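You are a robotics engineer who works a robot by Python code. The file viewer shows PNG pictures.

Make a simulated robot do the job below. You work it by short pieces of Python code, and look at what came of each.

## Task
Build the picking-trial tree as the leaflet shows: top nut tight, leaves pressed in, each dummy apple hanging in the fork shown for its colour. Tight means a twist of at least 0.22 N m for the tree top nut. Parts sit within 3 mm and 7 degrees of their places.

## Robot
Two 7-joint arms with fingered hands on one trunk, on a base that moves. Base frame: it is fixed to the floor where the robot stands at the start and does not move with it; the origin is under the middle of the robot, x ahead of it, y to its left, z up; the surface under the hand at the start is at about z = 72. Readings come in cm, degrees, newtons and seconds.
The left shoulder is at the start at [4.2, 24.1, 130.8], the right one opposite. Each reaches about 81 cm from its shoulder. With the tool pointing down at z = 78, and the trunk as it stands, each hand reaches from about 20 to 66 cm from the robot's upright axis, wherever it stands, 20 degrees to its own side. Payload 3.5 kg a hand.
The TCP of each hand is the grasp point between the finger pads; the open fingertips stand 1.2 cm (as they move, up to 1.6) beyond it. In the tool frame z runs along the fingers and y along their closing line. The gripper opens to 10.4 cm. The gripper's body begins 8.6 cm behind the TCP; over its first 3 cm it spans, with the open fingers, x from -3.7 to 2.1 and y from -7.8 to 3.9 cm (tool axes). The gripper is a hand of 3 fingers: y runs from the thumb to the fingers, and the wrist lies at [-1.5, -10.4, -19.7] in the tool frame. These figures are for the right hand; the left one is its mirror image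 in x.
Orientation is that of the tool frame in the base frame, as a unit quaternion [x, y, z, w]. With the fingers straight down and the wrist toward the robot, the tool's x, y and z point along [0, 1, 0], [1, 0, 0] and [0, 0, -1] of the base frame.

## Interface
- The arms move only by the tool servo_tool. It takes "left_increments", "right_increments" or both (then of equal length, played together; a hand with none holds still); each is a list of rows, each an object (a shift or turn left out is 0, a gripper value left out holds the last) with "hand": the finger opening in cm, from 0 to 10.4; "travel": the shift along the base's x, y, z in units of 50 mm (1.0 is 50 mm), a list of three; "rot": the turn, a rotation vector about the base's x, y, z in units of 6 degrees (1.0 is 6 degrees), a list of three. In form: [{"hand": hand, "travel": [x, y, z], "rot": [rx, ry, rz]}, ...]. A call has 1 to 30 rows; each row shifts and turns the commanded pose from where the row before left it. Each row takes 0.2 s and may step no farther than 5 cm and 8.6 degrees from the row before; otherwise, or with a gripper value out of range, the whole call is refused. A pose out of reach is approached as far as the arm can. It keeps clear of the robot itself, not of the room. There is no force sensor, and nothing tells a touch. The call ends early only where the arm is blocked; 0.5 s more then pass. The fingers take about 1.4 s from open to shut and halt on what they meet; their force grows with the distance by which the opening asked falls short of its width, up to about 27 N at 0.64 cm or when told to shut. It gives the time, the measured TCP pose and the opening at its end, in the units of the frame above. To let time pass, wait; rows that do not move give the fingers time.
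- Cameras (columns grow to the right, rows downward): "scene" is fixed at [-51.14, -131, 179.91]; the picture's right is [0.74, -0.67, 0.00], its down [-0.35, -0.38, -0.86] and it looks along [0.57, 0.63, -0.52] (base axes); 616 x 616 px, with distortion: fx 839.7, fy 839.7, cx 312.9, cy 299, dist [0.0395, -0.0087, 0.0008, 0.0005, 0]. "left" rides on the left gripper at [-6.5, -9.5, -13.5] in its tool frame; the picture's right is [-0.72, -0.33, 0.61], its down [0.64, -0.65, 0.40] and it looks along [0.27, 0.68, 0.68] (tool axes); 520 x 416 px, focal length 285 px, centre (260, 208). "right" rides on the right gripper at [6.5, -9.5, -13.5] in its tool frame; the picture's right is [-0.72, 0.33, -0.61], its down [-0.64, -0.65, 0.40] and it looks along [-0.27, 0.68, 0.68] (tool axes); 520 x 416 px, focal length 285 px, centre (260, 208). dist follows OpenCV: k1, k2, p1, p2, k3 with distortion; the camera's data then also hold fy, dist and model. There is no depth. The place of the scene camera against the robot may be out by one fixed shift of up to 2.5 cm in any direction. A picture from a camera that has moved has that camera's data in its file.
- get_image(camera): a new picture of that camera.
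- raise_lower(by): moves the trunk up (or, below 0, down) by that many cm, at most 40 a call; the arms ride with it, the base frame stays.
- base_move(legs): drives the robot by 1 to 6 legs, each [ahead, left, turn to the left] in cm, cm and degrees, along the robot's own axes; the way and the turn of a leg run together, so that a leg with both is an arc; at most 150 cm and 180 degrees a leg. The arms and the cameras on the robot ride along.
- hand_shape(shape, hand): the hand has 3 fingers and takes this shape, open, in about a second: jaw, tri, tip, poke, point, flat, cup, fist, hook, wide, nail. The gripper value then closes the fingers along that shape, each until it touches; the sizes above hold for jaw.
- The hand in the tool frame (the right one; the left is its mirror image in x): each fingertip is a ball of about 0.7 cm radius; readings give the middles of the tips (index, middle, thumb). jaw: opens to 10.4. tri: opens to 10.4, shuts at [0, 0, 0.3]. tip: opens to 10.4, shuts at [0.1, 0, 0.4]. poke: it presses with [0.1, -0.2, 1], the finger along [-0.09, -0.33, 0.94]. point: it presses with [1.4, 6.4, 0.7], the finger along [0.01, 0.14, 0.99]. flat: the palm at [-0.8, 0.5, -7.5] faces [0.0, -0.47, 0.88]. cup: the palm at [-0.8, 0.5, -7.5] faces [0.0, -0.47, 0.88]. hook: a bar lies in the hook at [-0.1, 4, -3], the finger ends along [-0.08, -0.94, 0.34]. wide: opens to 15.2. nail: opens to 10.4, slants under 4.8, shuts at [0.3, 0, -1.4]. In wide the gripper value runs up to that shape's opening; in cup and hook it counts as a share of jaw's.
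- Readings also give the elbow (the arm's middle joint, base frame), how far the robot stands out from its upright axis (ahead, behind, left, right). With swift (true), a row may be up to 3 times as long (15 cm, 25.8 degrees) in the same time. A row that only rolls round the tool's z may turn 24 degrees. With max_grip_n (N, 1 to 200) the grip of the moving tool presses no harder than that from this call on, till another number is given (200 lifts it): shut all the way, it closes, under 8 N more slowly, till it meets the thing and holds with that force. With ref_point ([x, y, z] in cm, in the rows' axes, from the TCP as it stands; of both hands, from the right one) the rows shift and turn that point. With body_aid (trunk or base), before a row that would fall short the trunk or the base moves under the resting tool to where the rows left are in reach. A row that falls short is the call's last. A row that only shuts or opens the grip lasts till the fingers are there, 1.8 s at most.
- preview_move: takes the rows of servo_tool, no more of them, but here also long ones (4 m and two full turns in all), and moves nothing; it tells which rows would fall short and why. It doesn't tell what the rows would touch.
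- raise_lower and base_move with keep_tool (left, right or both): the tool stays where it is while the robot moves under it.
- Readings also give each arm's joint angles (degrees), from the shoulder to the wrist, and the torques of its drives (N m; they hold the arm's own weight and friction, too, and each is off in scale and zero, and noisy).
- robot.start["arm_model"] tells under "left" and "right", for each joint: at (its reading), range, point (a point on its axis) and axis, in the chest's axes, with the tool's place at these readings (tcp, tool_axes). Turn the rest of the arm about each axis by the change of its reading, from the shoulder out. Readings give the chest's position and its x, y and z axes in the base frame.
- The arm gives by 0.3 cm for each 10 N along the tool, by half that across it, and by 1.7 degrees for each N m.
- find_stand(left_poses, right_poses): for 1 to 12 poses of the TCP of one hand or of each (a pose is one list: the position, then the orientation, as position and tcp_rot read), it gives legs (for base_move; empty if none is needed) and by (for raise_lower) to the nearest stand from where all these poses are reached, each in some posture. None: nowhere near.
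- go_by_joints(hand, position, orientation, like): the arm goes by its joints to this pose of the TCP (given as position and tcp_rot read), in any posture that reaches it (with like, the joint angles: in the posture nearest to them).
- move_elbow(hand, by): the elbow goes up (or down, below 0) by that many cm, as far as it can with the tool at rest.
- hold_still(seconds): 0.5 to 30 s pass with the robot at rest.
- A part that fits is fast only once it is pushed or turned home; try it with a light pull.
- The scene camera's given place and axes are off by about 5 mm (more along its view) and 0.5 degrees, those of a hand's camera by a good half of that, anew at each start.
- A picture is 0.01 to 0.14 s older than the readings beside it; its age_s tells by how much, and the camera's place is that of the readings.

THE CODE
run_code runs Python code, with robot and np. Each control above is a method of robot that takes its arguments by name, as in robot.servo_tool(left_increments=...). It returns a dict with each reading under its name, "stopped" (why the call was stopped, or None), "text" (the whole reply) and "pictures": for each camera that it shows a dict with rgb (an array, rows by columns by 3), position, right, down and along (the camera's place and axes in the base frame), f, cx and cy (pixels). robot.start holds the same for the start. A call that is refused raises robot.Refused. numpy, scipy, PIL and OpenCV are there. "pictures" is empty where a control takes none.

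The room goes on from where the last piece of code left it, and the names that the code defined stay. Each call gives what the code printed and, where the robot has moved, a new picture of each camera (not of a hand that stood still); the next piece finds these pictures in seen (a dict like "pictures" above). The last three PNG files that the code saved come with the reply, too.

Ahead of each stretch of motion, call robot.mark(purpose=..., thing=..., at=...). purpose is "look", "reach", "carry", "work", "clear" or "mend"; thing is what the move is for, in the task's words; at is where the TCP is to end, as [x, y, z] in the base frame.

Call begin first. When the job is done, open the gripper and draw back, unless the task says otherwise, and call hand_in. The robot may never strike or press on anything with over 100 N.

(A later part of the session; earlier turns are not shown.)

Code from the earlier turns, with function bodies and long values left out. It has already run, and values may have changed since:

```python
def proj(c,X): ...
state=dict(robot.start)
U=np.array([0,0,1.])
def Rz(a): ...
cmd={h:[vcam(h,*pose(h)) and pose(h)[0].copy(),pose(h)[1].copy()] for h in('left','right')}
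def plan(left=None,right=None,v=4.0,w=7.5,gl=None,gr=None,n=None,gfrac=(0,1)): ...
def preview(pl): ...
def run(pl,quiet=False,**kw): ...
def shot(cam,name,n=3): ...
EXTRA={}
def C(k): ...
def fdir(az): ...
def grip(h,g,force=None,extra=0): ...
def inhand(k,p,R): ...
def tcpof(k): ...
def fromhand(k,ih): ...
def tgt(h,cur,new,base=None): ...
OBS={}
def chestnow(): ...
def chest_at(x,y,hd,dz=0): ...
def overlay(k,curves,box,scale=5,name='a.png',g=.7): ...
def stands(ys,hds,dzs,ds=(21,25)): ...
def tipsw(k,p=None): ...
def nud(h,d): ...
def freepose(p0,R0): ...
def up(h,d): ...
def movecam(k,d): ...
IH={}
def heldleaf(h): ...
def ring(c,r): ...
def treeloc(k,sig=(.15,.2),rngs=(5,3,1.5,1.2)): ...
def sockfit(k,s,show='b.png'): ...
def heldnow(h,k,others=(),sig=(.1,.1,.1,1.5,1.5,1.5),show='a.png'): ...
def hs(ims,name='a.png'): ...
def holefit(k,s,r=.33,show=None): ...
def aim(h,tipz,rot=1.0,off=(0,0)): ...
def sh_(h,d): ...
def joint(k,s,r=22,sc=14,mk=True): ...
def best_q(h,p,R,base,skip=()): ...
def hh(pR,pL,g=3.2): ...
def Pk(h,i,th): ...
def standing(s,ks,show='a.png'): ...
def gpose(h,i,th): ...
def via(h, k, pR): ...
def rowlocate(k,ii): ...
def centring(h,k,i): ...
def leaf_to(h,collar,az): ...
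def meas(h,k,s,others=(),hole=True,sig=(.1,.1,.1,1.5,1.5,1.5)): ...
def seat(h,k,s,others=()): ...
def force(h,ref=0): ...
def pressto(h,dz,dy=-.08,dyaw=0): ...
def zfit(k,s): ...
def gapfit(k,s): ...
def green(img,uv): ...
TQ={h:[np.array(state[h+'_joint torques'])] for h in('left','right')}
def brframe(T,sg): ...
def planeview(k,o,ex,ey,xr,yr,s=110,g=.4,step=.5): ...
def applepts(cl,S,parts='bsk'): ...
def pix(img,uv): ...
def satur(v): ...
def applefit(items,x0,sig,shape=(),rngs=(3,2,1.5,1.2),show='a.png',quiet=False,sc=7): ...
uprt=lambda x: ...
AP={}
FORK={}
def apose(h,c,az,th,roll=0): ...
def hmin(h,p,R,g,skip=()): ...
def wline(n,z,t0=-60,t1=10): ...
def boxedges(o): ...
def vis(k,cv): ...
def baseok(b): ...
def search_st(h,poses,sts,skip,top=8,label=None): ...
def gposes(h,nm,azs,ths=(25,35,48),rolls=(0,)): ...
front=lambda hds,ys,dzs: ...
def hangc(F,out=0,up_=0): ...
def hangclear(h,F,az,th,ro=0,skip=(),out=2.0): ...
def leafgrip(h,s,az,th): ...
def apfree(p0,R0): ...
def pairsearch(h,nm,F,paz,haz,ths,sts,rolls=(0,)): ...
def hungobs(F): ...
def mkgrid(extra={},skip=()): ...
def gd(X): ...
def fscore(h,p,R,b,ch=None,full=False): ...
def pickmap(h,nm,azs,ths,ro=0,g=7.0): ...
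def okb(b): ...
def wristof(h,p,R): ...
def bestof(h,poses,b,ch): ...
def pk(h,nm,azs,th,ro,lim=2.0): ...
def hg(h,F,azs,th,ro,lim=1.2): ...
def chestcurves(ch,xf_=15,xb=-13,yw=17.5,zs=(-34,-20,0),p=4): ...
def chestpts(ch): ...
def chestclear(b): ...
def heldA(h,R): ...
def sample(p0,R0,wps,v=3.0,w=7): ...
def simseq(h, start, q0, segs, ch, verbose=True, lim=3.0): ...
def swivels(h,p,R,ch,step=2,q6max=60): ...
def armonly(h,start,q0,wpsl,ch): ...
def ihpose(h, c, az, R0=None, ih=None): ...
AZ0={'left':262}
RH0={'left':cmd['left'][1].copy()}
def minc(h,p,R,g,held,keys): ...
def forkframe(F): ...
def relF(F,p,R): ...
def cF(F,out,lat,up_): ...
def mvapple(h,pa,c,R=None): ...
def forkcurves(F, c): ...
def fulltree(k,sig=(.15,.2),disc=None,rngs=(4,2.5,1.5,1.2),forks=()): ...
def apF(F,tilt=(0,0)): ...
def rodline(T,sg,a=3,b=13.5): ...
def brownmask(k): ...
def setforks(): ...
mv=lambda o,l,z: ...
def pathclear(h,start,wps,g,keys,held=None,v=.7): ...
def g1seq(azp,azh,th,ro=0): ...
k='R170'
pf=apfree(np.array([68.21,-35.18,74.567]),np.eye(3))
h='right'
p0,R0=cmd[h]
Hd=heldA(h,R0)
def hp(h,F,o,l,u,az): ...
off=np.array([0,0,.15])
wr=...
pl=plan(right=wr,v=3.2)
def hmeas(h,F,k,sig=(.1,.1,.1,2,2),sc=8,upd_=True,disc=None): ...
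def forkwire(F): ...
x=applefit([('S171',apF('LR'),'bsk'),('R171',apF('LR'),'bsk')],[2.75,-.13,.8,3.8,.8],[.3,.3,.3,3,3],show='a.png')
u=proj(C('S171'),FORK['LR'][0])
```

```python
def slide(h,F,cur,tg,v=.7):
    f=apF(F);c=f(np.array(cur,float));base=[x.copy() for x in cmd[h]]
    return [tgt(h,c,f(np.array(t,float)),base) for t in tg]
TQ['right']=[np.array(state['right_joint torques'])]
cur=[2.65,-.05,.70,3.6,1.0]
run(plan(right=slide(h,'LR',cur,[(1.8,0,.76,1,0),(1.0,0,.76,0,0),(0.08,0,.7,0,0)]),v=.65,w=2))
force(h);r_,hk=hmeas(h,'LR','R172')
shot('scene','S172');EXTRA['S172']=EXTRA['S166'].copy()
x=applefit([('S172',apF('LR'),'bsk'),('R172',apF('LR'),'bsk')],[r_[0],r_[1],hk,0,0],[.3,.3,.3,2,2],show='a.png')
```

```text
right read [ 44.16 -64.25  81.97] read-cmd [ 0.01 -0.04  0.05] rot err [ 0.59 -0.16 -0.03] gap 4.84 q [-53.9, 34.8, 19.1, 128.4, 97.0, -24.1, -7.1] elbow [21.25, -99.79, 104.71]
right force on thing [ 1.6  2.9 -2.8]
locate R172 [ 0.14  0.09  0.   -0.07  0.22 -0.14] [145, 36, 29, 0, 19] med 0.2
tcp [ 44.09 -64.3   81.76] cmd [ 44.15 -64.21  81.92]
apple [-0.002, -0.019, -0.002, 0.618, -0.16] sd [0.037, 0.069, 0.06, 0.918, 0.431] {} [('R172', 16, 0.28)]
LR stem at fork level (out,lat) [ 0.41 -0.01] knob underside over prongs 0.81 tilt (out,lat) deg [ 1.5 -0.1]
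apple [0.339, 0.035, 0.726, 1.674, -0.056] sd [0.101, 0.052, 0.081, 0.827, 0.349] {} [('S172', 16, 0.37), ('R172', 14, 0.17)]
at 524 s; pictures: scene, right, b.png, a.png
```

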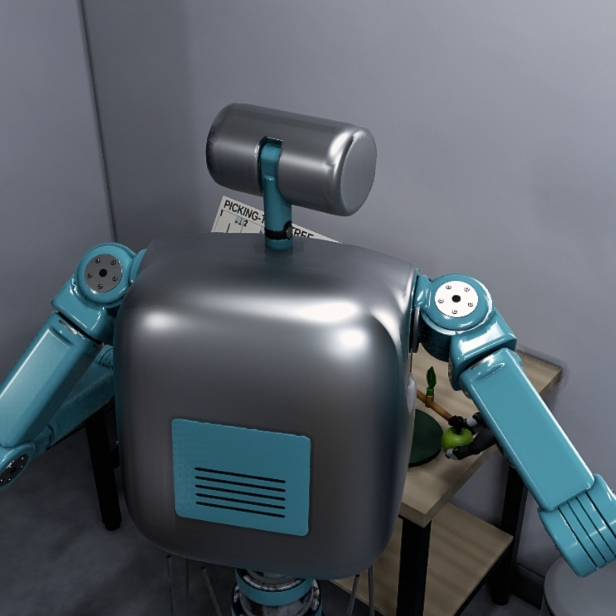

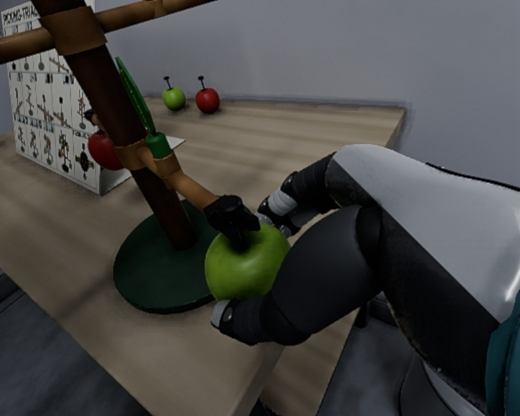

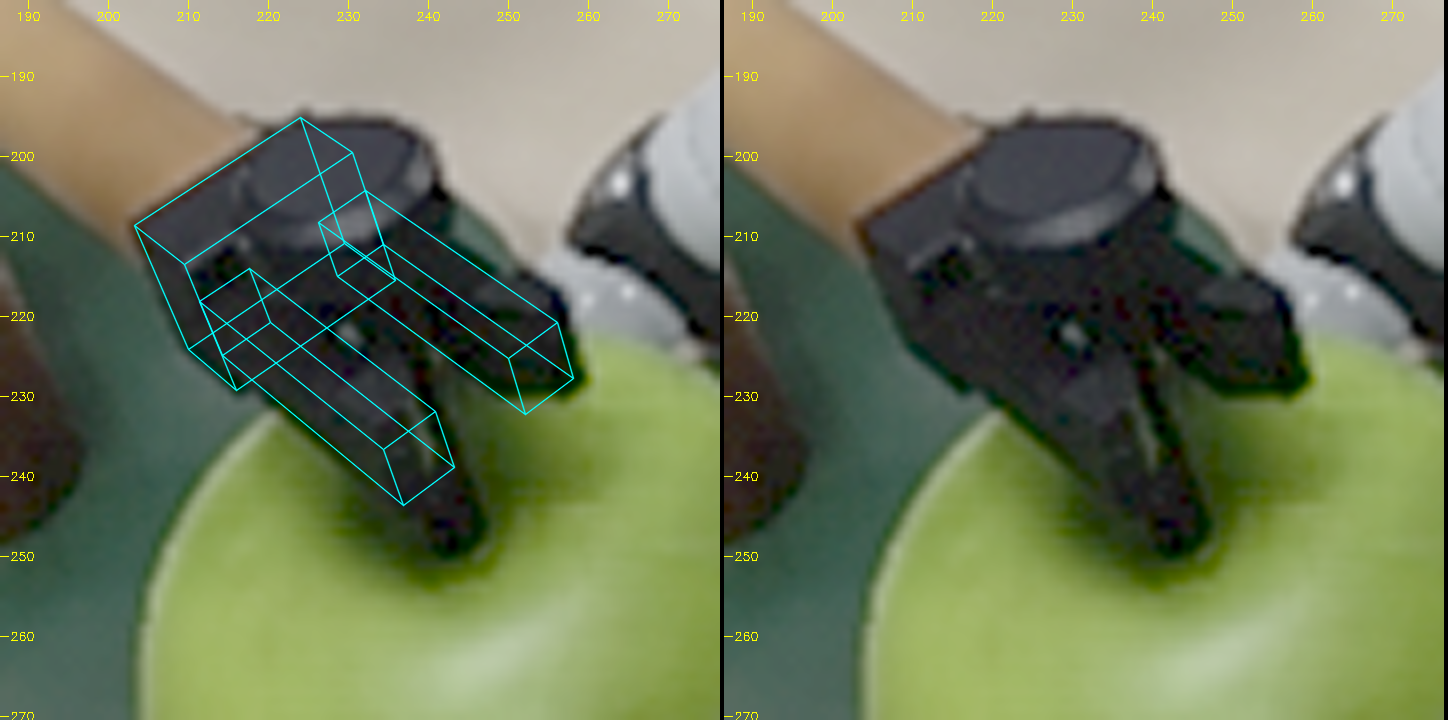

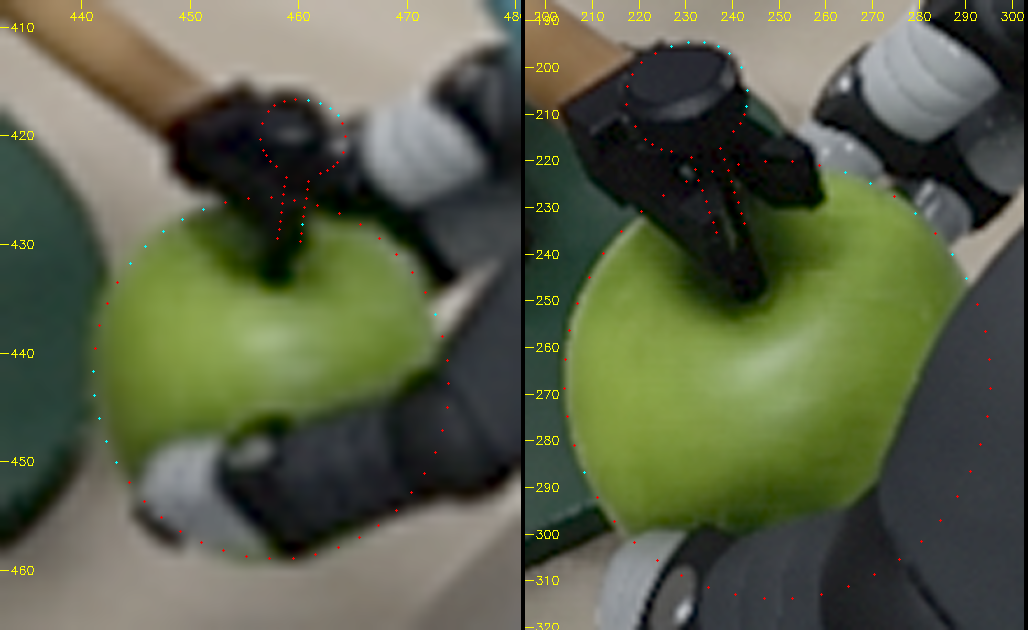

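```python
TQ['right']=[np.array(state['right_joint torques'])]
cur=[.32,.0,.74,1.2,0]
run(plan(right=slide(h,'LR',cur,[(0.06,0,.55,.6,0),(0.02,0,.06,0,0)]),v=.4,w=2))
force(h);r_,hk=hmeas(h,'LR','R173',sig=(.05,.05,.05,1,1))
shot('scene','S173');EXTRA['S173']=EXTRA['S166'].copy()
x=applefit([('S173',apF('LR'),'bsk'),('R173',apF('LR'),'bsk')],[r_[0],r_[1],hk,0,0],[.3,.3,.3,2,2],show='a.png')
```

```text
right read [ 44.13 -63.96  81.3 ] read-cmd [-0.05  0.04  0.07] rot err [ 0.33 -0.46  0.05] gap 4.84 q [-53.5, 36.3, 17.5, 128.3, 92.9, -22.4, -3.5] elbow [22.0, -99.84, 104.91]
right force on thing [ 0.7  1.3 -2.4]
locate R173 [ 0.15  0.12 -0.01  0.03  0.2  -0.1 ] [142, 33, 9, 0, 19] med 0.21
tcp [ 44.08 -64.16  81.16] cmd [ 44.18 -64.    81.23]
apple [0.017, -0.01, -0.003, 0.309, 0.079] sd [0.026, 0.037, 0.036, 0.516, 0.325] {} [('R173', 14, 0.2)]
LR stem at fork level (out,lat) [ 0.22 -0.04] knob underside over prongs 0.21 tilt (out,lat) deg [ 0.5 -0.2]
apple [0.629, -0.222, 0.528, 1.832, -0.447] sd [0.076, 0.041, 0.068, 0.595, 0.352] {} [('S173', 18, 0.59), ('R173', 12, 0.14)]
at 524 s; pictures: scene, right, b.png, a.png
```

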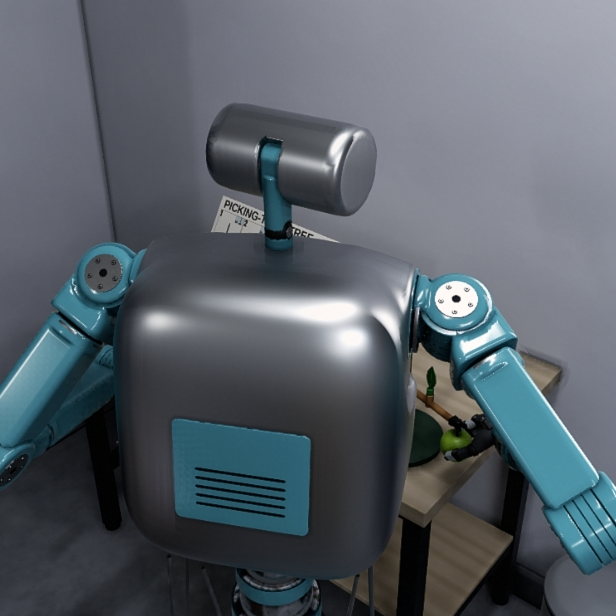

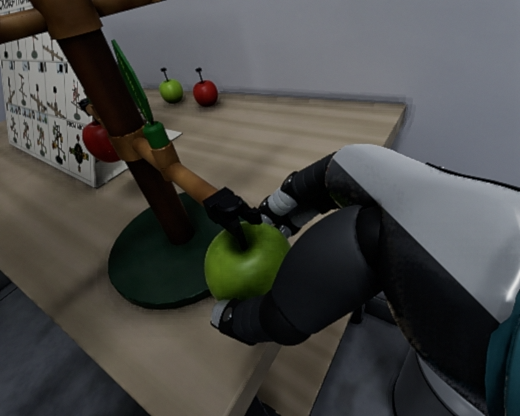

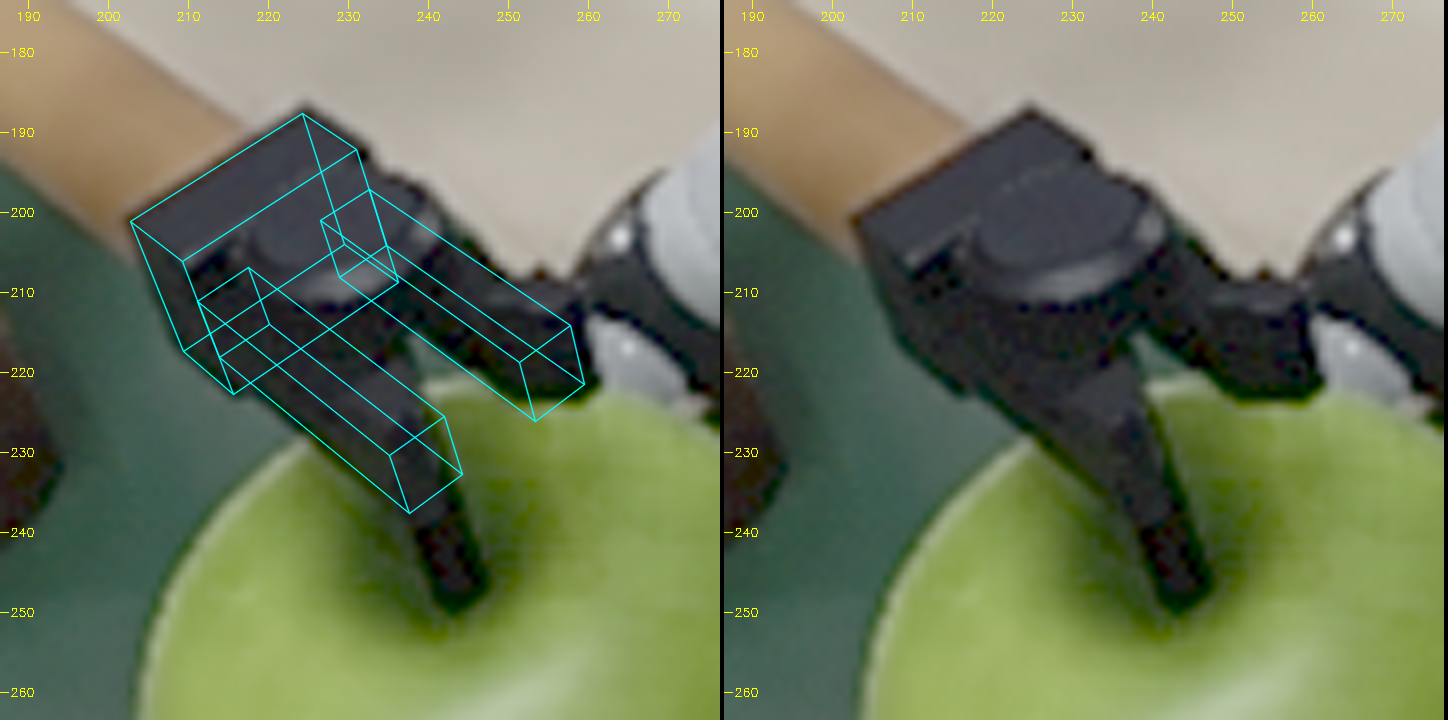

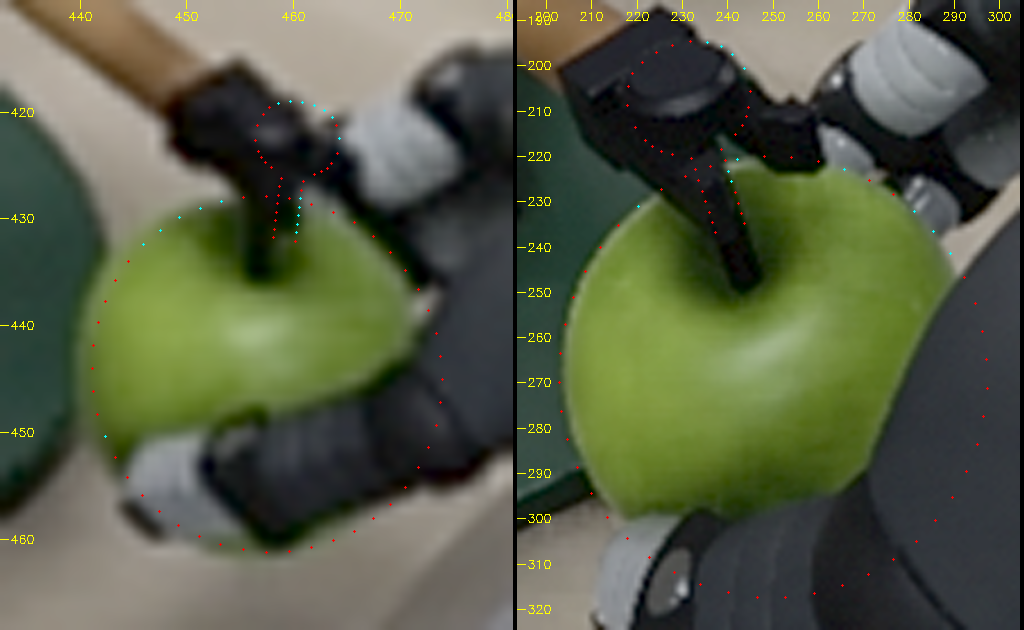

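```python
s,Rf=forkframe('LR')
run(plan(right=[sh_(h,Rf@np.array([-.13,.03,-.08]))],v=.4),quiet=True)
robot.mark(purpose='clear',thing='green dummy apple in the lowest right fork',at=[43.,-73.,84.])
grip(h,7.4)
shot(h,'R174');k='R174';treeloc(k)
x=applefit([(k,apF('LR'),'bsk')],[0.05,.0,0,0,0],[.2,.2,.03,2,2],show='a.png')
u=proj(C(k),FORK['LR'][0]);bx=(u[0]-45,u[1]-40,u[0]+45,u[1]+50);hs([overlay(k,forkwire('LR'),bx,8,None,.4),overlay(k,[],bx,8,None,.4)],'b.png')
```

```text
right gap 7.4 tips [[0.52, 4.44, 0.37], [-1.14, 4.41, 0.42], [0.03, -4.48, 0.31]] stopped None t 526.3
locate R174 [ 0.13  0.07 -0.04 -0.01  0.17 -0.15] [138, 32, 8, 0, 21] med 0.18
apple [-0.102, 0.064, 0.02, 0.934, 0.265] sd [0.048, 0.021, 0.028, 0.791, 0.268] {} [('R174', 18, 0.31)]
at 526 s; pictures: scene, right, a.png, b.png
```

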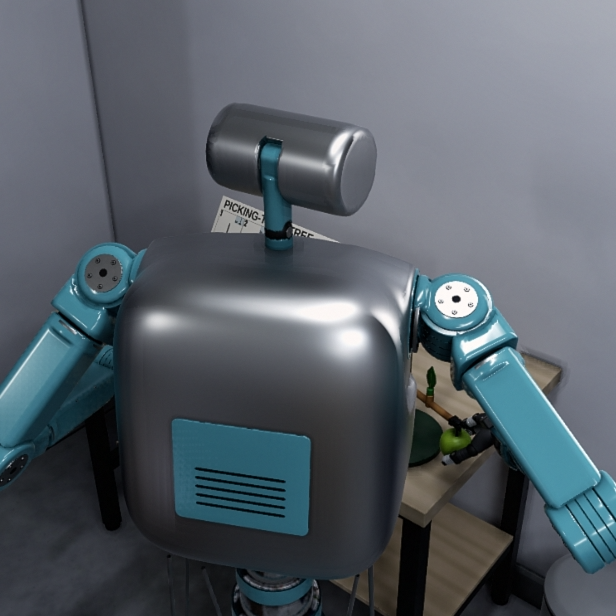

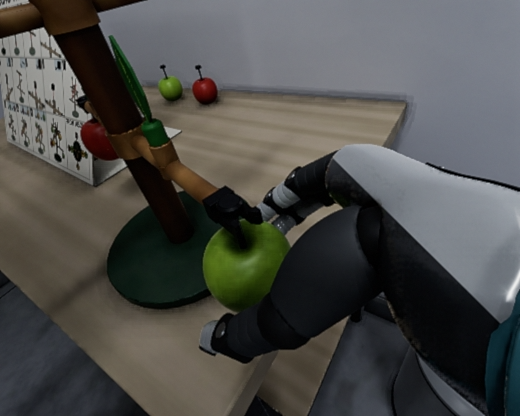

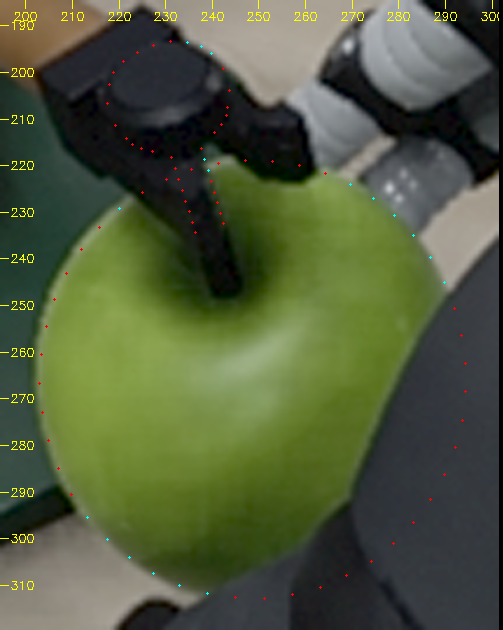

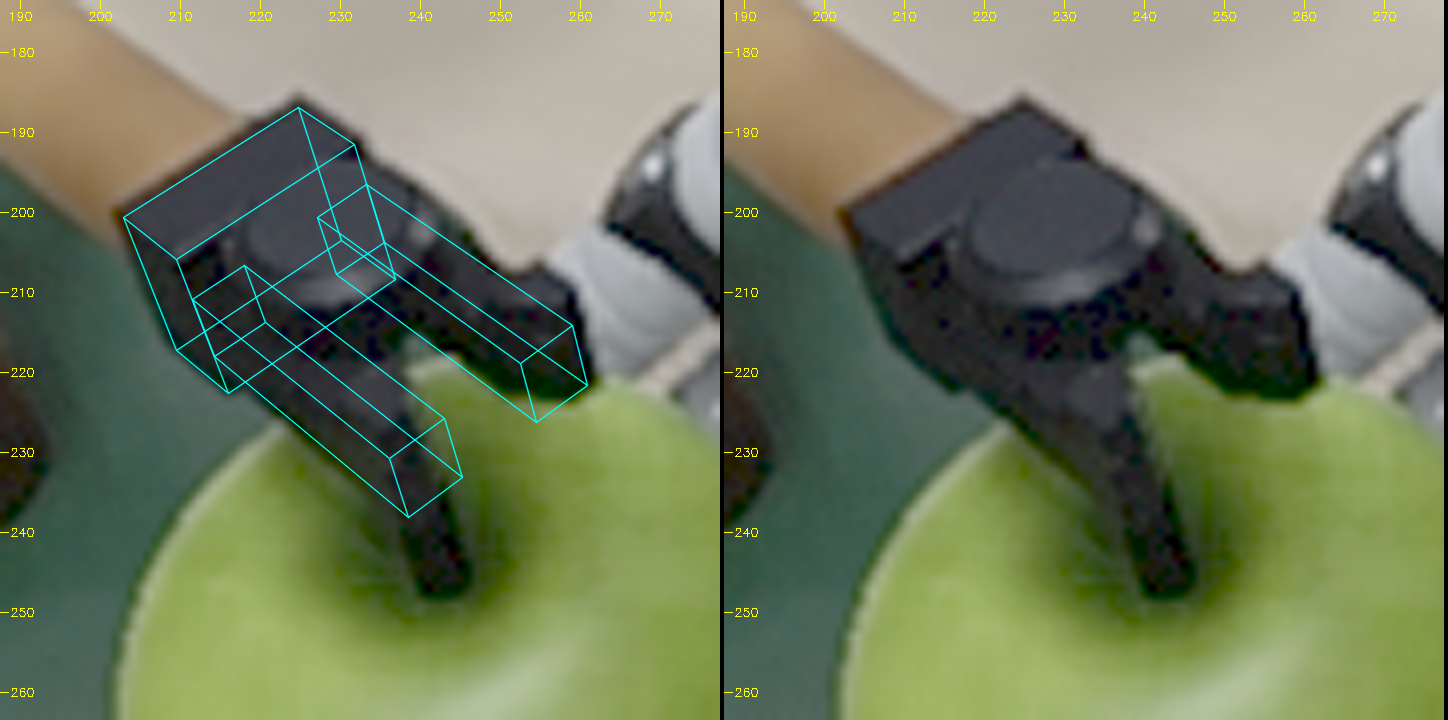

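```python
OBS.update(hungobs('LL'));OBS.update(hungobs('LR'));GR=mkgrid({**hungobs('MN')})
AP['red2']=np.array([76.28,-18.45,74.55]);AP['green2']=np.array([74.85,-6.85,74.53])
for nm in('red2','green2'):
    for ro in(0,-12,12): pickmap('left',nm,range(180,305,15),(5,15,25,35,45),ro)
for F,azs in(('MF',range(170,245,10)),('TL',range(200,310,15)),('MN',range(290,360,10))):
    print(F,list(azs))
    for th in(10,15,20,25,35,45): print('  ',th,[hangclear('left',F,az,th,0)[0] for az in azs])
```

```text
left red2 roll 0 az [180, 195, 210, 225, 240, 255, 270, 285, 300]
  th 5 [-1.2, 1.4, 3.0, 1.7, 1.1, 1.4, 1.4, 1.6, 1.7] table 1.5
  th 15 [-4.5, -1.9, 1.1, 1.6, 1.2, 1.1, 1.3, 1.5, 1.1] table 1.4
  th 25 [-7.7, -5.1, -1.9, 0.3, 0.8, 0.8, 1.2, 0.0, -0.6] table 1.2
  th 35 [-8.7, -7.9, -4.5, -0.9, 0.1, 0.6, 0.7, -1.9, -2.5] table 1.1
  th 45 [-8.2, -8.8, -6.9, -2.6, -0.7, -0.0, 0.4, -3.2, -4.9] table 1.0
left red2 roll -12 az [180, 195, 210, 225, 240, 255, 270, 285, 300]
  th 5 [-1.6, 2.1, 1.5, -0.4, -1.5, -0.5, -0.9, -1.4, 0.3] table 0.8
  th 15 [-4.5, -0.8, 2.3, 1.3, -0.2, -0.9, -1.6, -2.1, -2.2] table 0.9
  th 25 [-7.2, -3.5, 0.6, 1.5, 1.1, -0.6, -2.8, -2.9, -3.8] table 1.0
  th 35 [-9.5, -6.0, -1.7, 0.4, 0.9, -0.1, -3.7, -4.6, -4.8] table 1.1
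  th 45 [-8.9, -8.2, -3.7, -0.6, -0.8, -0.2, -3.5, -6.7, -6.7] table 1.2
left red2 roll 12 az [180, 195, 210, 225, 240, 255, 270, 285, 300]
  th 5 [-0.7, 0.8, 2.4, 1.8, 1.1, 0.6, 0.6, 0.7, 0.9] table 0.6
  th 15 [-4.4, -2.9, -0.9, 0.5, 0.4, 0.4, 0.5, 0.8, 1.1] table 0.5
  th 25 [-7.8, -6.3, -4.1, -1.5, -0.5, 0.1, 0.5, 0.9, 1.3] table 0.4
  th 35 [-8.6, -9.4, -7.1, -4.0, -1.4, -0.5, 0.4, 0.9, -0.0] table 0.4
  th 45 [-8.4, -8.7, -9.6, -6.2, -2.2, -1.0, 0.4, 0.4, -2.5] table 0.4
left green2 roll 0 az [180, 195, 210, 225, 240, 255, 270, 285, 300]
  th 5 [-1.5, 1.2, 2.5, 1.3, 0.7, 0.8, 1.2, 1.3, 1.4] table 1.5
  th 15 [-4.8, -2.2, 0.8, 1.4, 1.0, 0.8, 1.1, 1.3, 0.7] table 1.3
  th 25 [-7.9, -5.3, -2.1, 0.1, 0.6, 0.6, 1.0, -0.2, -1.0] table 1.2
  th 35 [-8.7, -8.2, -4.8, -1.1, -0.2, 0.3, 0.3, -2.2, -2.6] table 1.1
  th 45 [-8.5, -8.8, -7.1, -2.9, -1.0, 0.2, 0.1, -3.7, -5.0] table 1.0
left green2 roll -12 az [180, 195, 210, 225, 240, 255, 270, 285, 300]
  th 5 [-1.8, 1.9, 1.0, -0.9, -2.0, -2.1, -1.4, -1.7, -1.5] table 0.8
  th 15 [-4.7, -1.0, 2.0, 0.8, -0.7, -1.4, -1.7, -2.5, -2.8] table 0.9
  th 25 [-7.4, -3.8, 0.3, 1.3, 0.7, -1.0, -2.9, -3.3, -4.3] table 0.9
  th 35 [-9.3, -6.3, -2.0, 0.2, 0.7, -0.6, -4.2, -4.6, -5.2] table 1.1
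  th 45 [-8.7, -8.4, -4.0, -0.9, 0.3, 0.2, -4.0, -6.8, -6.8] table 1.2
left green2 roll 12 az [180, 195, 210, 225, 240, 255, 270, 285, 300]
  th 5 [-1.0, 0.5, 2.1, 1.6, 0.8, 0.4, 0.4, 0.5, 0.6] table 0.6
  th 15 [-4.6, -3.1, -1.2, 0.2, 0.2, 0.2, 0.3, 0.5, 0.9] table 0.5
  th 25 [-8.0, -6.5, -4.4, -1.7, -0.8, -0.2, 0.2, 0.6, 1.1] table 0.4
  th 35 [-8.9, -9.6, -7.3, -4.3, -1.6, -0.7, 0.2, 0.7, -0.3] table 0.3
  th 45 [-8.6, -8.4, -9.4, -6.4, -2.4, -1.2, 0.1, 0.4, -3.0] table 0.4
MF [170, 180, 190, 200, 210, 220, 230, 240]
   10 [1.7, 1.8, 1.8, 1.6, 0.7, 0.0, -1.0, -1.9]
   15 [1.7, 1.8, 1.9, 1.8, 1.5, 0.9, 0.3, -1.0]
   20 [1.7, 1.9, 1.9, 1.9, 1.7, 1.4, 1.0, 0.1]
   25 [1.8, 1.9, 2.0, 2.0, 1.9, 1.6, 1.3, 0.8]
   35 [2.0, 2.1, 2.2, 2.3, 2.3, 2.0, 1.7, 1.3]
   45 [2.3, 2.4, 2.5, 2.6, 2.5, 2.3, 2.0, 1.6]
TL [200, 215, 230, 245, 260, 275, 290, 305]
   10 [0.1, 1.1, 1.4, 1.6, 1.7, 1.8, 1.5, 1.1]
   15 [0.3, 1.3, 1.4, 1.6, 1.7, 1.9, 1.7, 1.3]
   20 [0.5, 1.4, 1.5, 1.6, 1.8, 1.9, 1.9, 1.5]
   25 [0.8, 1.5, 1.6, 1.7, 1.8, 2.0, 2.0, 1.7]
   35 [1.2, 1.7, 1.8, 1.9, 2.1, 2.2, 2.3, 2.1]
   45 [1.4, 2.0, 2.1, 2.2, 2.3, 2.5, 2.6, 2.3]
MN [290, 300, 310, 320, 330, 340, 350]
   10 [-0.2, 0.6, 1.2, 1.4, 1.5, 1.6, 1.7]
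   15 [0.1, 0.8, 1.3, 1.4, 1.5, 1.6, 1.7]
   20 [0.3, 1.0, 1.4, 1.5, 1.5, 1.6, 1.7]
   25 [0.6, 1.2, 1.5, 1.5, 1.6, 1.7, 1.8]
   35 [1.0, 1.6, 1.7, 1.8, 1.9, 1.9, 2.0]
   45 [1.3, 1.7, 2.0, 2.1, 2.1, 2.2, 2.3]
at 526 s; pictures: none, as the robot has not moved
```

```python
for nm in('red2','green2'):
    for ro in(-5,-10,-16): pickmap('left',nm,range(200,226,5),(10,14,18,22),ro)
STS=[b for b in stands((-48,-40,-32,-24,-16,-8,0),(-100,-85,-70,-55,-40,-25),(0,-7,-14,-20),ds=(23,)) if okb(b)]
STS=[b for b in STS if chestclear(b)[0]>4];print(len(STS))
th,ro=14,-10
Pr=pk('left','red2',(205,212,220),th,ro,1.0);Pg=pk('left','green2',(205,212,220),th,ro,1.0);Hm=hg('left','MF',(190,200,210),th,ro);Ht=hg('left','TL',(230,245,260,280),th,ro)
print([p[0] for p in Pr],[p[0] for p in Pg],[p[0] for p in Hm],[p[0] for p in Ht])
R4=[]
for b in STS:
    ch=chest_at(*b);R4.append((np.round(b,1).tolist(),*[bestof('left',P,b,ch) for P in(Pr,Hm,Pg,Ht)]))
for idx,lab in(((1,),'red2'),((3,),'green2'),((2,),'MF'),((1,2),'red2+MF'),((3,4),'green2+TL'),((1,2,3,4),'all')):
    print(lab)
    for r in sorted(R4,key=lambda r:-min(r[i][0] for i in idx))[:6]: print('  ',r[0],*[r[i] for i in idx])
```

```text
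left red2 roll -5 az [200, 205, 210, 215, 220, 225]
  th 10 [1.2, 2.3, 2.6, 2.7, 2.2, 1.7] table 1.3
  th 14 [-0.0, 1.1, 2.0, 2.1, 2.2, 2.0] table 1.3
  th 18 [-1.3, -0.1, 1.1, 1.5, 1.6, 1.7] table 1.4
  th 22 [-2.4, -1.3, -0.0, 0.9, 1.0, 1.2] table 1.4
left red2 roll -10 az [200, 205, 210, 215, 220, 225]
  th 10 [1.7, 2.8, 2.7, 2.0, 1.3, 0.7] table 1.0
  th 14 [0.5, 1.8, 2.3, 2.5, 2.1, 1.5] table 1.0
  th 18 [-0.6, 0.7, 1.7, 1.9, 2.1, 1.9] table 1.0
  th 22 [-1.7, -0.4, 0.9, 1.3, 1.5, 1.6] table 1.1
left red2 roll -16 az [200, 205, 210, 215, 220, 225]
  th 10 [2.3, 2.9, 2.0, 1.2, 0.4, -0.2] table 0.6
  th 14 [1.3, 2.5, 2.7, 1.9, 1.1, 0.4] table 0.6
  th 18 [0.2, 1.6, 2.1, 2.4, 1.8, 1.1] table 0.6
  th 22 [-0.8, 0.7, 1.5, 1.8, 2.0, 1.8] table 0.7
left green2 roll -5 az [200, 205, 210, 215, 220, 225]
  th 10 [1.0, 2.1, 2.4, 2.3, 1.7, 1.2] table 1.3
  th 14 [-0.3, 0.8, 1.7, 1.8, 1.9, 1.7] table 1.3
  th 18 [-1.5, -0.3, 0.8, 1.2, 1.3, 1.5] table 1.3
  th 22 [-2.7, -1.5, -0.3, 0.6, 0.8, 1.0] table 1.4
left green2 roll -10 az [200, 205, 210, 215, 220, 225]
  th 10 [1.5, 2.6, 2.3, 1.5, 0.9, 0.3] table 1.0
  th 14 [0.3, 1.6, 2.1, 2.2, 1.6, 1.0] table 1.0
  th 18 [-0.8, 0.4, 1.4, 1.6, 1.8, 1.6] table 1.0
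  th 22 [-2.0, -0.6, 0.7, 1.0, 1.3, 1.4] table 1.0
left green2 roll -16 az [200, 205, 210, 215, 220, 225]
  th 10 [2.1, 2.4, 1.5, 0.7, -0.0, -0.7] table 0.5
  th 14 [1.0, 2.3, 2.3, 1.4, 0.7, -0.0] table 0.6
  th 18 [-0.0, 1.4, 1.9, 2.1, 1.4, 0.6] table 0.6
  th 22 [-1.0, 0.4, 1.3, 1.6, 1.7, 1.3] table 0.7
151
[(205, 1.8), (212, 2.4), (220, 2.1)] [(205, 1.6), (212, 2.1), (220, 1.6)] [(190, 1.8), (200, 1.2)] [(230, 1.6), (245, 1.9), (260, 2.0), (280, 1.8)]
red2
   [2.9, -8.0, -70.0, -20.0] (23.5, (205, 1.8), [-38, 109, -40, 71, 71, 54, 59], [59, -6, 114], 4.9)
   [5.2, -24.0, -55.0, -20.0] (23.2, (205, 1.8), [-42, 110, -33, 70, 60, 58, 57], [59, -9, 114], 4.9)
   [4.1, -16.0, -70.0, -20.0] (23.0, (205, 1.8), [-13, 102, -67, 69, 65, 59, 57], [59, -9, 113], 4.8)
   [4.1, -16.0, -55.0, -20.0] (22.5, (212, 2.4), [-41, 113, -22, 78, 66, 41, 58], [58, -3, 115], 4.8)
   [4.1, -16.0, -70.0, -14.0] (21.8, (212, 2.4), [-17, 92, -55, 64, 61, 47, 58], [58, -6, 115], 4.4)
   [5.2, -24.0, -70.0, -20.0] (20.8, (205, 1.8), [-21, 98, -75, 62, -107, -75, -126], [60, -16, 111], 4.2)
green2
   [2.9, -8.0, -55.0, -20.0] (21.1, (212, 2.1), [-42, 115, -30, 77, 70, 49, 55], [57, 5, 115], 4.5)
   [1.8, 0.0, -70.0, -20.0] (21.1, (205, 1.6), [-36, 107, -47, 70, 72, 59, 57], [58, 3, 114], 4.4)
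   [2.9, -8.0, -70.0, -20.0] (19.8, (205, 1.6), [-35, 102, -60, 65, -105, -71, -126], [58, -3, 112], 4.1)
   [4.1, -16.0, -55.0, -20.0] (19.0, (212, 2.1), [-35, 109, -43, 72, 66, 58, 55], [58, 1, 114], 4.0)
   [1.8, 0.0, -55.0, -20.0] (18.4, (212, 2.1), [-46, 113, -9, 77, 59, 33, 63], [56, 13, 114], 3.9)
   [1.8, 0.0, -70.0, -14.0] (18.0, (205, 1.6), [62, 86, -126, 56, 45, 46, 68], [56, 9, 113], 3.6)
MF
   [8.7, -48.0, -40.0, 0.0] (30.0, (190, 1.8), [1, 41, 1, 98, 80, -63, -38], [41, -18, 108], 6.3)
   [8.7, -48.0, -25.0, 0.0] (30.0, (190, 1.8), [25, 30, -20, 84, 75, -68, -41], [40, -20, 107], 6.2)
   [8.7, -48.0, -25.0, -7.0] (30.0, (190, 1.8), [53, 57, -63, 98, 100, -44, -28], [48, -13, 112], 6.2)
   [7.5, -40.0, -70.0, 0.0] (30.0, (190, 1.8), [-27, 22, 45, 108, 77, -69, -40], [40, -20, 106], 6.0)
   [7.5, -40.0, -55.0, 0.0] (30.0, (190, 1.8), [-15, 50, 7, 102, 84, -47, -29], [47, -14, 112], 6.3)
   [7.5, -40.0, -40.0, 0.0] (30.0, (190, 1.8), [22, 48, -30, 90, 84, -47, -29], [47, -14, 112], 6.2)
red2+MF
   [2.9, -8.0, -70.0, -20.0] (23.5, (205, 1.8), [-38, 109, -40, 71, 71, 54, 59], [59, -6, 114], 4.9) (29.0, (190, 1.8), [117, 75, -114, 95, 99, -32, 11], [59, -9, 112], 5.9)
   [5.2, -24.0, -55.0, -20.0] (23.2, (205, 1.8), [-42, 110, -33, 70, 60, 58, 57], [59, -9, 114], 4.9) (28.6, (190, 1.8), [118, 78, -113, 113, 95, -33, 12], [59, -9, 112], 5.8)
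   [4.1, -16.0, -70.0, -20.0] (23.0, (205, 1.8), [-13, 102, -67, 69, 65, 59, 57], [59, -9, 113], 4.8) (29.0, (190, 1.8), [14, 97, -13, 110, 100, -28, 10], [59, -9, 114], 6.6)
   [4.1, -16.0, -55.0, -20.0] (22.5, (212, 2.4), [-41, 113, -22, 78, 66, 41, 58], [58, -3, 115], 4.8) (29.3, (200, 1.2), [115, 63, -111, 104, 75, -32, 42], [60, -9, 113], 6.1)
   [4.1, -16.0, -70.0, -14.0] (21.8, (212, 2.4), [-17, 92, -55, 64, 61, 47, 58], [58, -6, 115], 4.4) (30.0, (190, 1.8), [46, 84, -50, 103, 89, -30, 10], [59, -9, 113], 6.4)
   [5.2, -24.0, -70.0, -20.0] (20.8, (205, 1.8), [-21, 98, -75, 62, -107, -75, -126], [60, -16, 111], 4.2) (23.0, (190, 1.8), [102, 107, -95, 121, 98, -37, 4], [57, -9, 110], 5.1)
green2+TL
   [1.8, 0.0, -55.0, -20.0] (18.4, (212, 2.1), [-46, 113, -9, 77, 59, 33, 63], [56, 13, 114], 3.9) (24.7, (230, 1.6), [100, 45, -80, 119, 46, -86, 94], [56, -2, 110], 5.0)
   [1.8, 0.0, -70.0, -14.0] (18.0, (205, 1.6), [62, 86, -126, 56, 45, 46, 68], [56, 9, 113], 3.6) (18.1, (260, 2.0), [125, 47, -126, 123, 54, -93, 143], [53, -12, 125], 14.7)
   [2.9, -8.0, -55.0, -14.0] (13.8, (205, 1.6), [76, 78, -129, 56, 28, 44, 75], [55, 10, 112], 2.8) (15.0, (260, 2.0), [118, 36, -116, 127, 53, -96, 143], [54, -12, 124], 14.5)
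   [1.8, 0.0, -55.0, -14.0] (13.5, (205, 1.6), [82, 69, -133, 54, 29, 38, 79], [55, 14, 111], 2.7) (29.4, (230, 1.6), [83, 43, -75, 115, 35, -82, 90], [54, -1, 111], 5.9)
   [1.8, 0.0, -70.0, -7.0] (13.2, (220, 1.6), [49, 74, -127, 52, 78, 41, 57], [55, 7, 115], 2.6) (23.3, (245, 1.9), [79, 58, -89, 121, 27, -90, 118], [55, -6, 118], 13.4)
   [1.8, 0.0, -70.0, -20.0] (21.1, (205, 1.6), [-36, 107, -47, 70, 72, 59, 57], [58, 3, 114], 4.4) (12.5, (260, 2.0), [140, 49, -126, 128, 63, -96, 140], [54, -11, 122], 14.7)
all
   [1.8, 0.0, -70.0, -14.0] (15.8, (205, 1.8), [74, 76, -127, 51, 36, 36, 80], [57, 3, 111], 3.2) (30.0, (190, 1.8), [91, 54, -95, 63, 110, -31, -6], [55, -10, 113], 6.3) (18.0, (205, 1.6), [62, 86, -126, 56, 45, 46, 68], [56, 9, 113], 3.6) (18.1, (260, 2.0), [125, 47, -126, 123, 54, -93, 143], [53, -12, 125], 14.7)
   [2.9, -8.0, -55.0, -14.0] (14.6, (205, 1.8), [82, 66, -130, 52, 26, 36, 83], [57, 4, 110], 2.9) (30.0, (190, 1.8), [91, 42, -93, 68, 104, -32, -3], [56, -10, 113], 6.1) (13.8, (205, 1.6), [76, 78, -129, 56, 28, 44, 75], [55, 10, 112], 2.8) (15.0, (260, 2.0), [118, 36, -116, 127, 53, -96, 143], [54, -12, 124], 14.5)
   [1.8, 0.0, -70.0, -20.0] (20.7, (205, 1.8), [-44, 107, -17, 67, 57, 40, 69], [58, 1, 113], 4.3) (29.2, (200, 1.2), [115, 60, -114, 81, 89, -29, 32], [57, -9, 113], 6.2) (21.1, (205, 1.6), [-36, 107, -47, 70, 72, 59, 57], [58, 3, 114], 4.4) (12.5, (260, 2.0), [140, 49, -126, 128, 63, -96, 140], [54, -11, 122], 14.7)
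   [1.8, 0.0, -55.0, -20.0] (11.9, (205, 1.8), [101, 65, -134, 61, 9, 27, 102], [57, 9, 108], 2.4) (29.3, (200, 1.2), [108, 30, -108, 59, 103, -31, 17], [53, -9, 112], 6.0) (18.4, (212, 2.1), [-46, 113, -9, 77, 59, 33, 63], [56, 13, 114], 3.9) (24.7, (230, 1.6), [100, 45, -80, 119, 46, -86, 94], [56, -2, 110], 5.0)
   [1.8, 0.0, -70.0, -7.0] (10.7, (220, 2.1), [62, 62, -136, 42, 76, 32, 66], [55, 0, 113], 2.1) (30.0, (190, 1.8), [64, 40, -54, 45, 92, -40, -19], [51, -12, 112], 6.0) (13.2, (220, 1.6), [49, 74, -127, 52, 78, 41, 57], [55, 7, 115], 2.6) (23.3, (245, 1.9), [79, 58, -89, 121, 27, -90, 118], [55, -6, 118], 13.4)
   [1.8, 0.0, -85.0, -7.0] (11.8, (220, 2.1), [17, 76, -94, 45, 78, 38, 64], [55, -3, 114], 2.4) (30.0, (190, 1.8), [38, 66, -37, 67, 94, -34, -10], [54, -11, 113], 6.3) (10.2, (220, 1.6), [-10, 75, -85, 45, 88, 54, 60], [54, 1, 114], 2.0) (14.1, (260, 2.0), [103, 73, -119, 130, 36, -99, 144], [55, -13, 124], 14.3)
at 526 s; pictures: none, as the robot has not moved
```

```python
pickmap('left','yel1',range(240,330,15),(30,40,50));pickmap('right','yel2',range(75,150,15),(25,35,45))
OBS.update(hungobs('MN'));OBS.update(hungobs('MF'))
print('TR');
for th in(25,35,45): print('  ',th,[(az,)+hangclear('right','TR',az,th,0) for az in range(40,130,15)])
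for k_ in(*hungobs('MN'),*hungobs('MF')): OBS.pop(k_)
GR=mkgrid()
for th in(35,45):
    H=hg('left','MN',(300,310,320,330),th,0)
    for b in [(1.8,0,-70,-14),(1.8,0,-55,-14),(2.9,-8,-70,-14),(2.9,-8,-55,-14),(4.1,-16,-70,-14),(4.1,-16,-55,-14),(0,-8,-55,-14),(0,-16,-55,-14),(0,-16,-40,-14)]:
        print(th,b,bestof('left',H,b,chest_at(*b)))
for th in(35,45):
    Pl=pk('left','yel1',(265,280,295),th,0);Pr_=pk('right','yel2',(95,110,125),35,0)
    for b in [(1,5,0,-12),(1,5,10,-12),(1,8,-10,-12),(0,10,0,-12),(0,10,10,-12),(1,2,15,-12),(0,10,-15,-12)]:
        ch=chest_at(*b);print(th,b,okb(b),bestof('left',Pl,b,ch),bestof('right',Pr_,b,ch))
```

```text
left yel1 roll 0 az [240, 255, 270, 285, 300, 315]
  th 30 [10.8, 10.9, 11.4, 12.0, 10.7, 8.6] table 1.2
  th 40 [9.9, 10.7, 11.4, 12.0, 10.4, 7.2] table 1.1
  th 50 [9.2, 10.6, 11.3, 12.1, 10.3, 6.1] table 1.0
right yel2 roll 0 az [75, 90, 105, 120, 135]
  th 25 [6.6, 6.4, 6.3, 6.5, 6.7] table 1.3
  th 35 [6.5, 6.4, 6.3, 6.3, 4.2] table 1.2
  th 45 [6.3, 6.3, 6.0, 4.2, 1.8] table 1.1
TR
   25 [(40, 1.9, 't3'), (55, 2.1, 't3'), (70, 2.1, 't3'), (85, 1.9, 't3'), (100, 1.7, 't3'), (115, 1.6, 't3')]
   35 [(40, 2.3, 't3'), (55, 2.4, 't3'), (70, 2.3, 't3'), (85, 2.1, 't3'), (100, 2.0, 't3'), (115, 1.9, 't3')]
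   45 [(40, 2.5, 't3'), (55, 2.6, 't3'), (70, 2.5, 't3'), (85, 2.4, 't3'), (100, 2.2, 't3'), (115, 2.1, 't3')]
35 (1.8, 0, -70, -14) (13.3, (320, 1.8), [110, -6, -129, 71, 93, -101, -157], [32, -29, 120], 14.6)
35 (1.8, 0, -55, -14) (0.1, (300, 1.6), [53, -22, -48, 69, -33, -115, 131], [27, -17, 98], 14.6)
35 (2.9, -8, -70, -14) (15.6, (300, 1.6), [116, 4, -128, 110, 81, -97, -145], [38, -35, 124], 12.7)
35 (2.9, -8, -55, -14) (9.2, (310, 1.7), [107, -13, -118, 86, 79, -105, -157], [36, -29, 119], 13.7)
35 (4.1, -16, -70, -14) (14.9, (320, 1.8), [119, -1, -130, 114, 102, -95, -124], [37, -43, 125], 12.6)
35 (4.1, -16, -55, -14) (11.5, (300, 1.6), [114, -8, -122, 114, 79, -102, -143], [39, -36, 123], 10.5)
35 (0, -8, -55, -14) (11.1, (310, 1.7), [108, -9, -120, 88, 78, -103, -158], [35, -29, 120], 14.5)
35 (0, -16, -55, -14) (16.3, (300, 1.6), [119, -4, -127, 116, 78, -95, -145], [37, -35, 125], 14.0)
35 (0, -16, -40, -14) (6.1, (310, 1.7), [107, -16, -116, 95, 73, -105, -158], [36, -29, 119], 14.0)
45 (1.8, 0, -70, -14) (15.7, (300, 1.7), [111, -1, -130, 93, 72, -98, -150], [35, -28, 121], 15.4)
45 (1.8, 0, -55, -14) (2.8, (300, 1.7), [47, -20, -51, 74, -41, -110, 136], [26, -15, 96], 15.5)
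45 (2.9, -8, -70, -14) (12.9, (310, 2.0), [115, -4, -132, 105, 86, -100, -131], [34, -36, 123], 13.5)
45 (2.9, -8, -55, -14) (10.0, (300, 1.7), [109, -12, -123, 97, 68, -103, -148], [37, -29, 120], 14.0)
45 (4.1, -16, -70, -14) (12.0, (320, 2.1), [118, -8, -133, 114, 100, -97, -114], [33, -44, 124], 13.9)
45 (4.1, -16, -55, -14) (8.5, (300, 1.7), [114, -13, -126, 116, 75, -104, -131], [37, -37, 122], 10.9)
45 (0, -8, -55, -14) (13.3, (300, 1.7), [110, -8, -125, 99, 66, -101, -150], [36, -28, 120], 15.2)
45 (0, -16, -55, -14) (12.2, (300, 1.7), [115, -7, -129, 119, 71, -101, -133], [36, -36, 123], 12.6)
45 (0, -16, -40, -14) (7.6, (300, 1.7), [105, -14, -119, 106, 58, -107, -152], [37, -28, 118], 13.4)
35 (1, 5, 0, -12) True (30.0, (265, 11.2), [37, 37, -25, 57, 89, -48, -18], [22, 46, 98], 16.0) (12.5, (110, 6.4), [49, -11, -90, 68, 10, -39, 91], [27, -11, 96], 13.2)
35 (1, 5, 10, -12) True (30.0, (265, 11.2), [52, 22, -35, 38, 90, -50, -26], [23, 44, 100], 16.1) (24.5, (125, 5.6), [53, 2, -88, 75, 26, -33, 76], [33, -12, 97], 9.5)
35 (1, 8, -10, -12) True (30.0, (265, 11.2), [17, 44, -11, 72, 87, -44, -9], [22, 50, 97], 16.1) (8.1, (110, 6.4), [46, -15, -89, 65, 17, -36, 77], [23, -10, 96], 13.4)
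35 (0, 10, 0, -12) True (30.0, (265, 11.2), [36, 32, -26, 61, 80, -46, -9], [22, 49, 97], 15.9) (22.3, (110, 6.4), [49, -1, -89, 79, 12, -40, 90], [27, -11, 96], 13.2)
35 (0, 10, 10, -12) True (30.0, (265, 11.2), [50, 19, -34, 43, 82, -48, -18], [22, 47, 99], 16.1) (30.0, (110, 6.4), [65, 8, -108, 89, 4, -44, 125], [36, -9, 101], 12.2)
35 (1, 2, 15, -12) True (30.0, (280, 11.9), [50, 20, -34, 43, 78, -42, -9], [20, 41, 99], 13.8) (24.6, (125, 5.6), [56, 2, -92, 73, 21, -32, 87], [35, -12, 98], 9.2)
35 (0, 10, -15, -12) True (30.0, (265, 11.2), [10, 46, -5, 76, 86, -41, -5], [22, 51, 98], 16.2) (6.0, (110, 6.4), [45, -17, -89, 61, 24, -34, 67], [20, -8, 96], 13.6)
45 (1, 5, 0, -12) True (30.0, (265, 11.1), [42, 36, -32, 42, 111, -52, -31], [24, 46, 99], 15.0) (12.5, (110, 6.4), [49, -11, -90, 68, 10, -39, 91], [27, -11, 96], 13.2)
45 (1, 5, 10, -12) True (30.0, (280, 11.9), [43, 26, -32, 49, 93, -40, -12], [19, 45, 97], 13.9) (24.5, (125, 5.6), [53, 2, -88, 75, 26, -33, 76], [33, -12, 97], 9.5)
45 (1, 8, -10, -12) True (30.0, (265, 11.1), [21, 45, -16, 62, 109, -46, -22], [23, 50, 98], 15.1) (8.1, (110, 6.4), [46, -15, -89, 65, 17, -36, 77], [23, -10, 96], 13.4)
45 (0, 10, 0, -12) True (30.0, (265, 11.1), [40, 32, -30, 49, 102, -48, -23], [23, 49, 98], 15.0) (22.3, (110, 6.4), [49, -1, -89, 79, 12, -40, 90], [27, -11, 96], 13.2)
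45 (0, 10, 10, -12) True (30.0, (280, 11.9), [41, 21, -32, 53, 82, -37, -3], [19, 47, 96], 13.9) (30.0, (110, 6.4), [65, 8, -108, 89, 4, -44, 125], [36, -9, 101], 12.2)
45 (1, 2, 15, -12) True (30.0, (295, 11.6), [41, 22, -31, 54, 75, -30, 9], [16, 41, 96], 11.3) (24.6, (125, 5.6), [56, 2, -92, 73, 21, -32, 87], [35, -12, 98], 9.2)
45 (0, 10, -15, -12) True (30.0, (265, 11.1), [13, 47, -11, 66, 110, -42, -20], [23, 51, 98], 15.3) (6.0, (110, 6.4), [45, -17, -89, 61, 24, -34, 67], [20, -8, 96], 13.6)
at 526 s; pictures: none, as the robot has not moved
```

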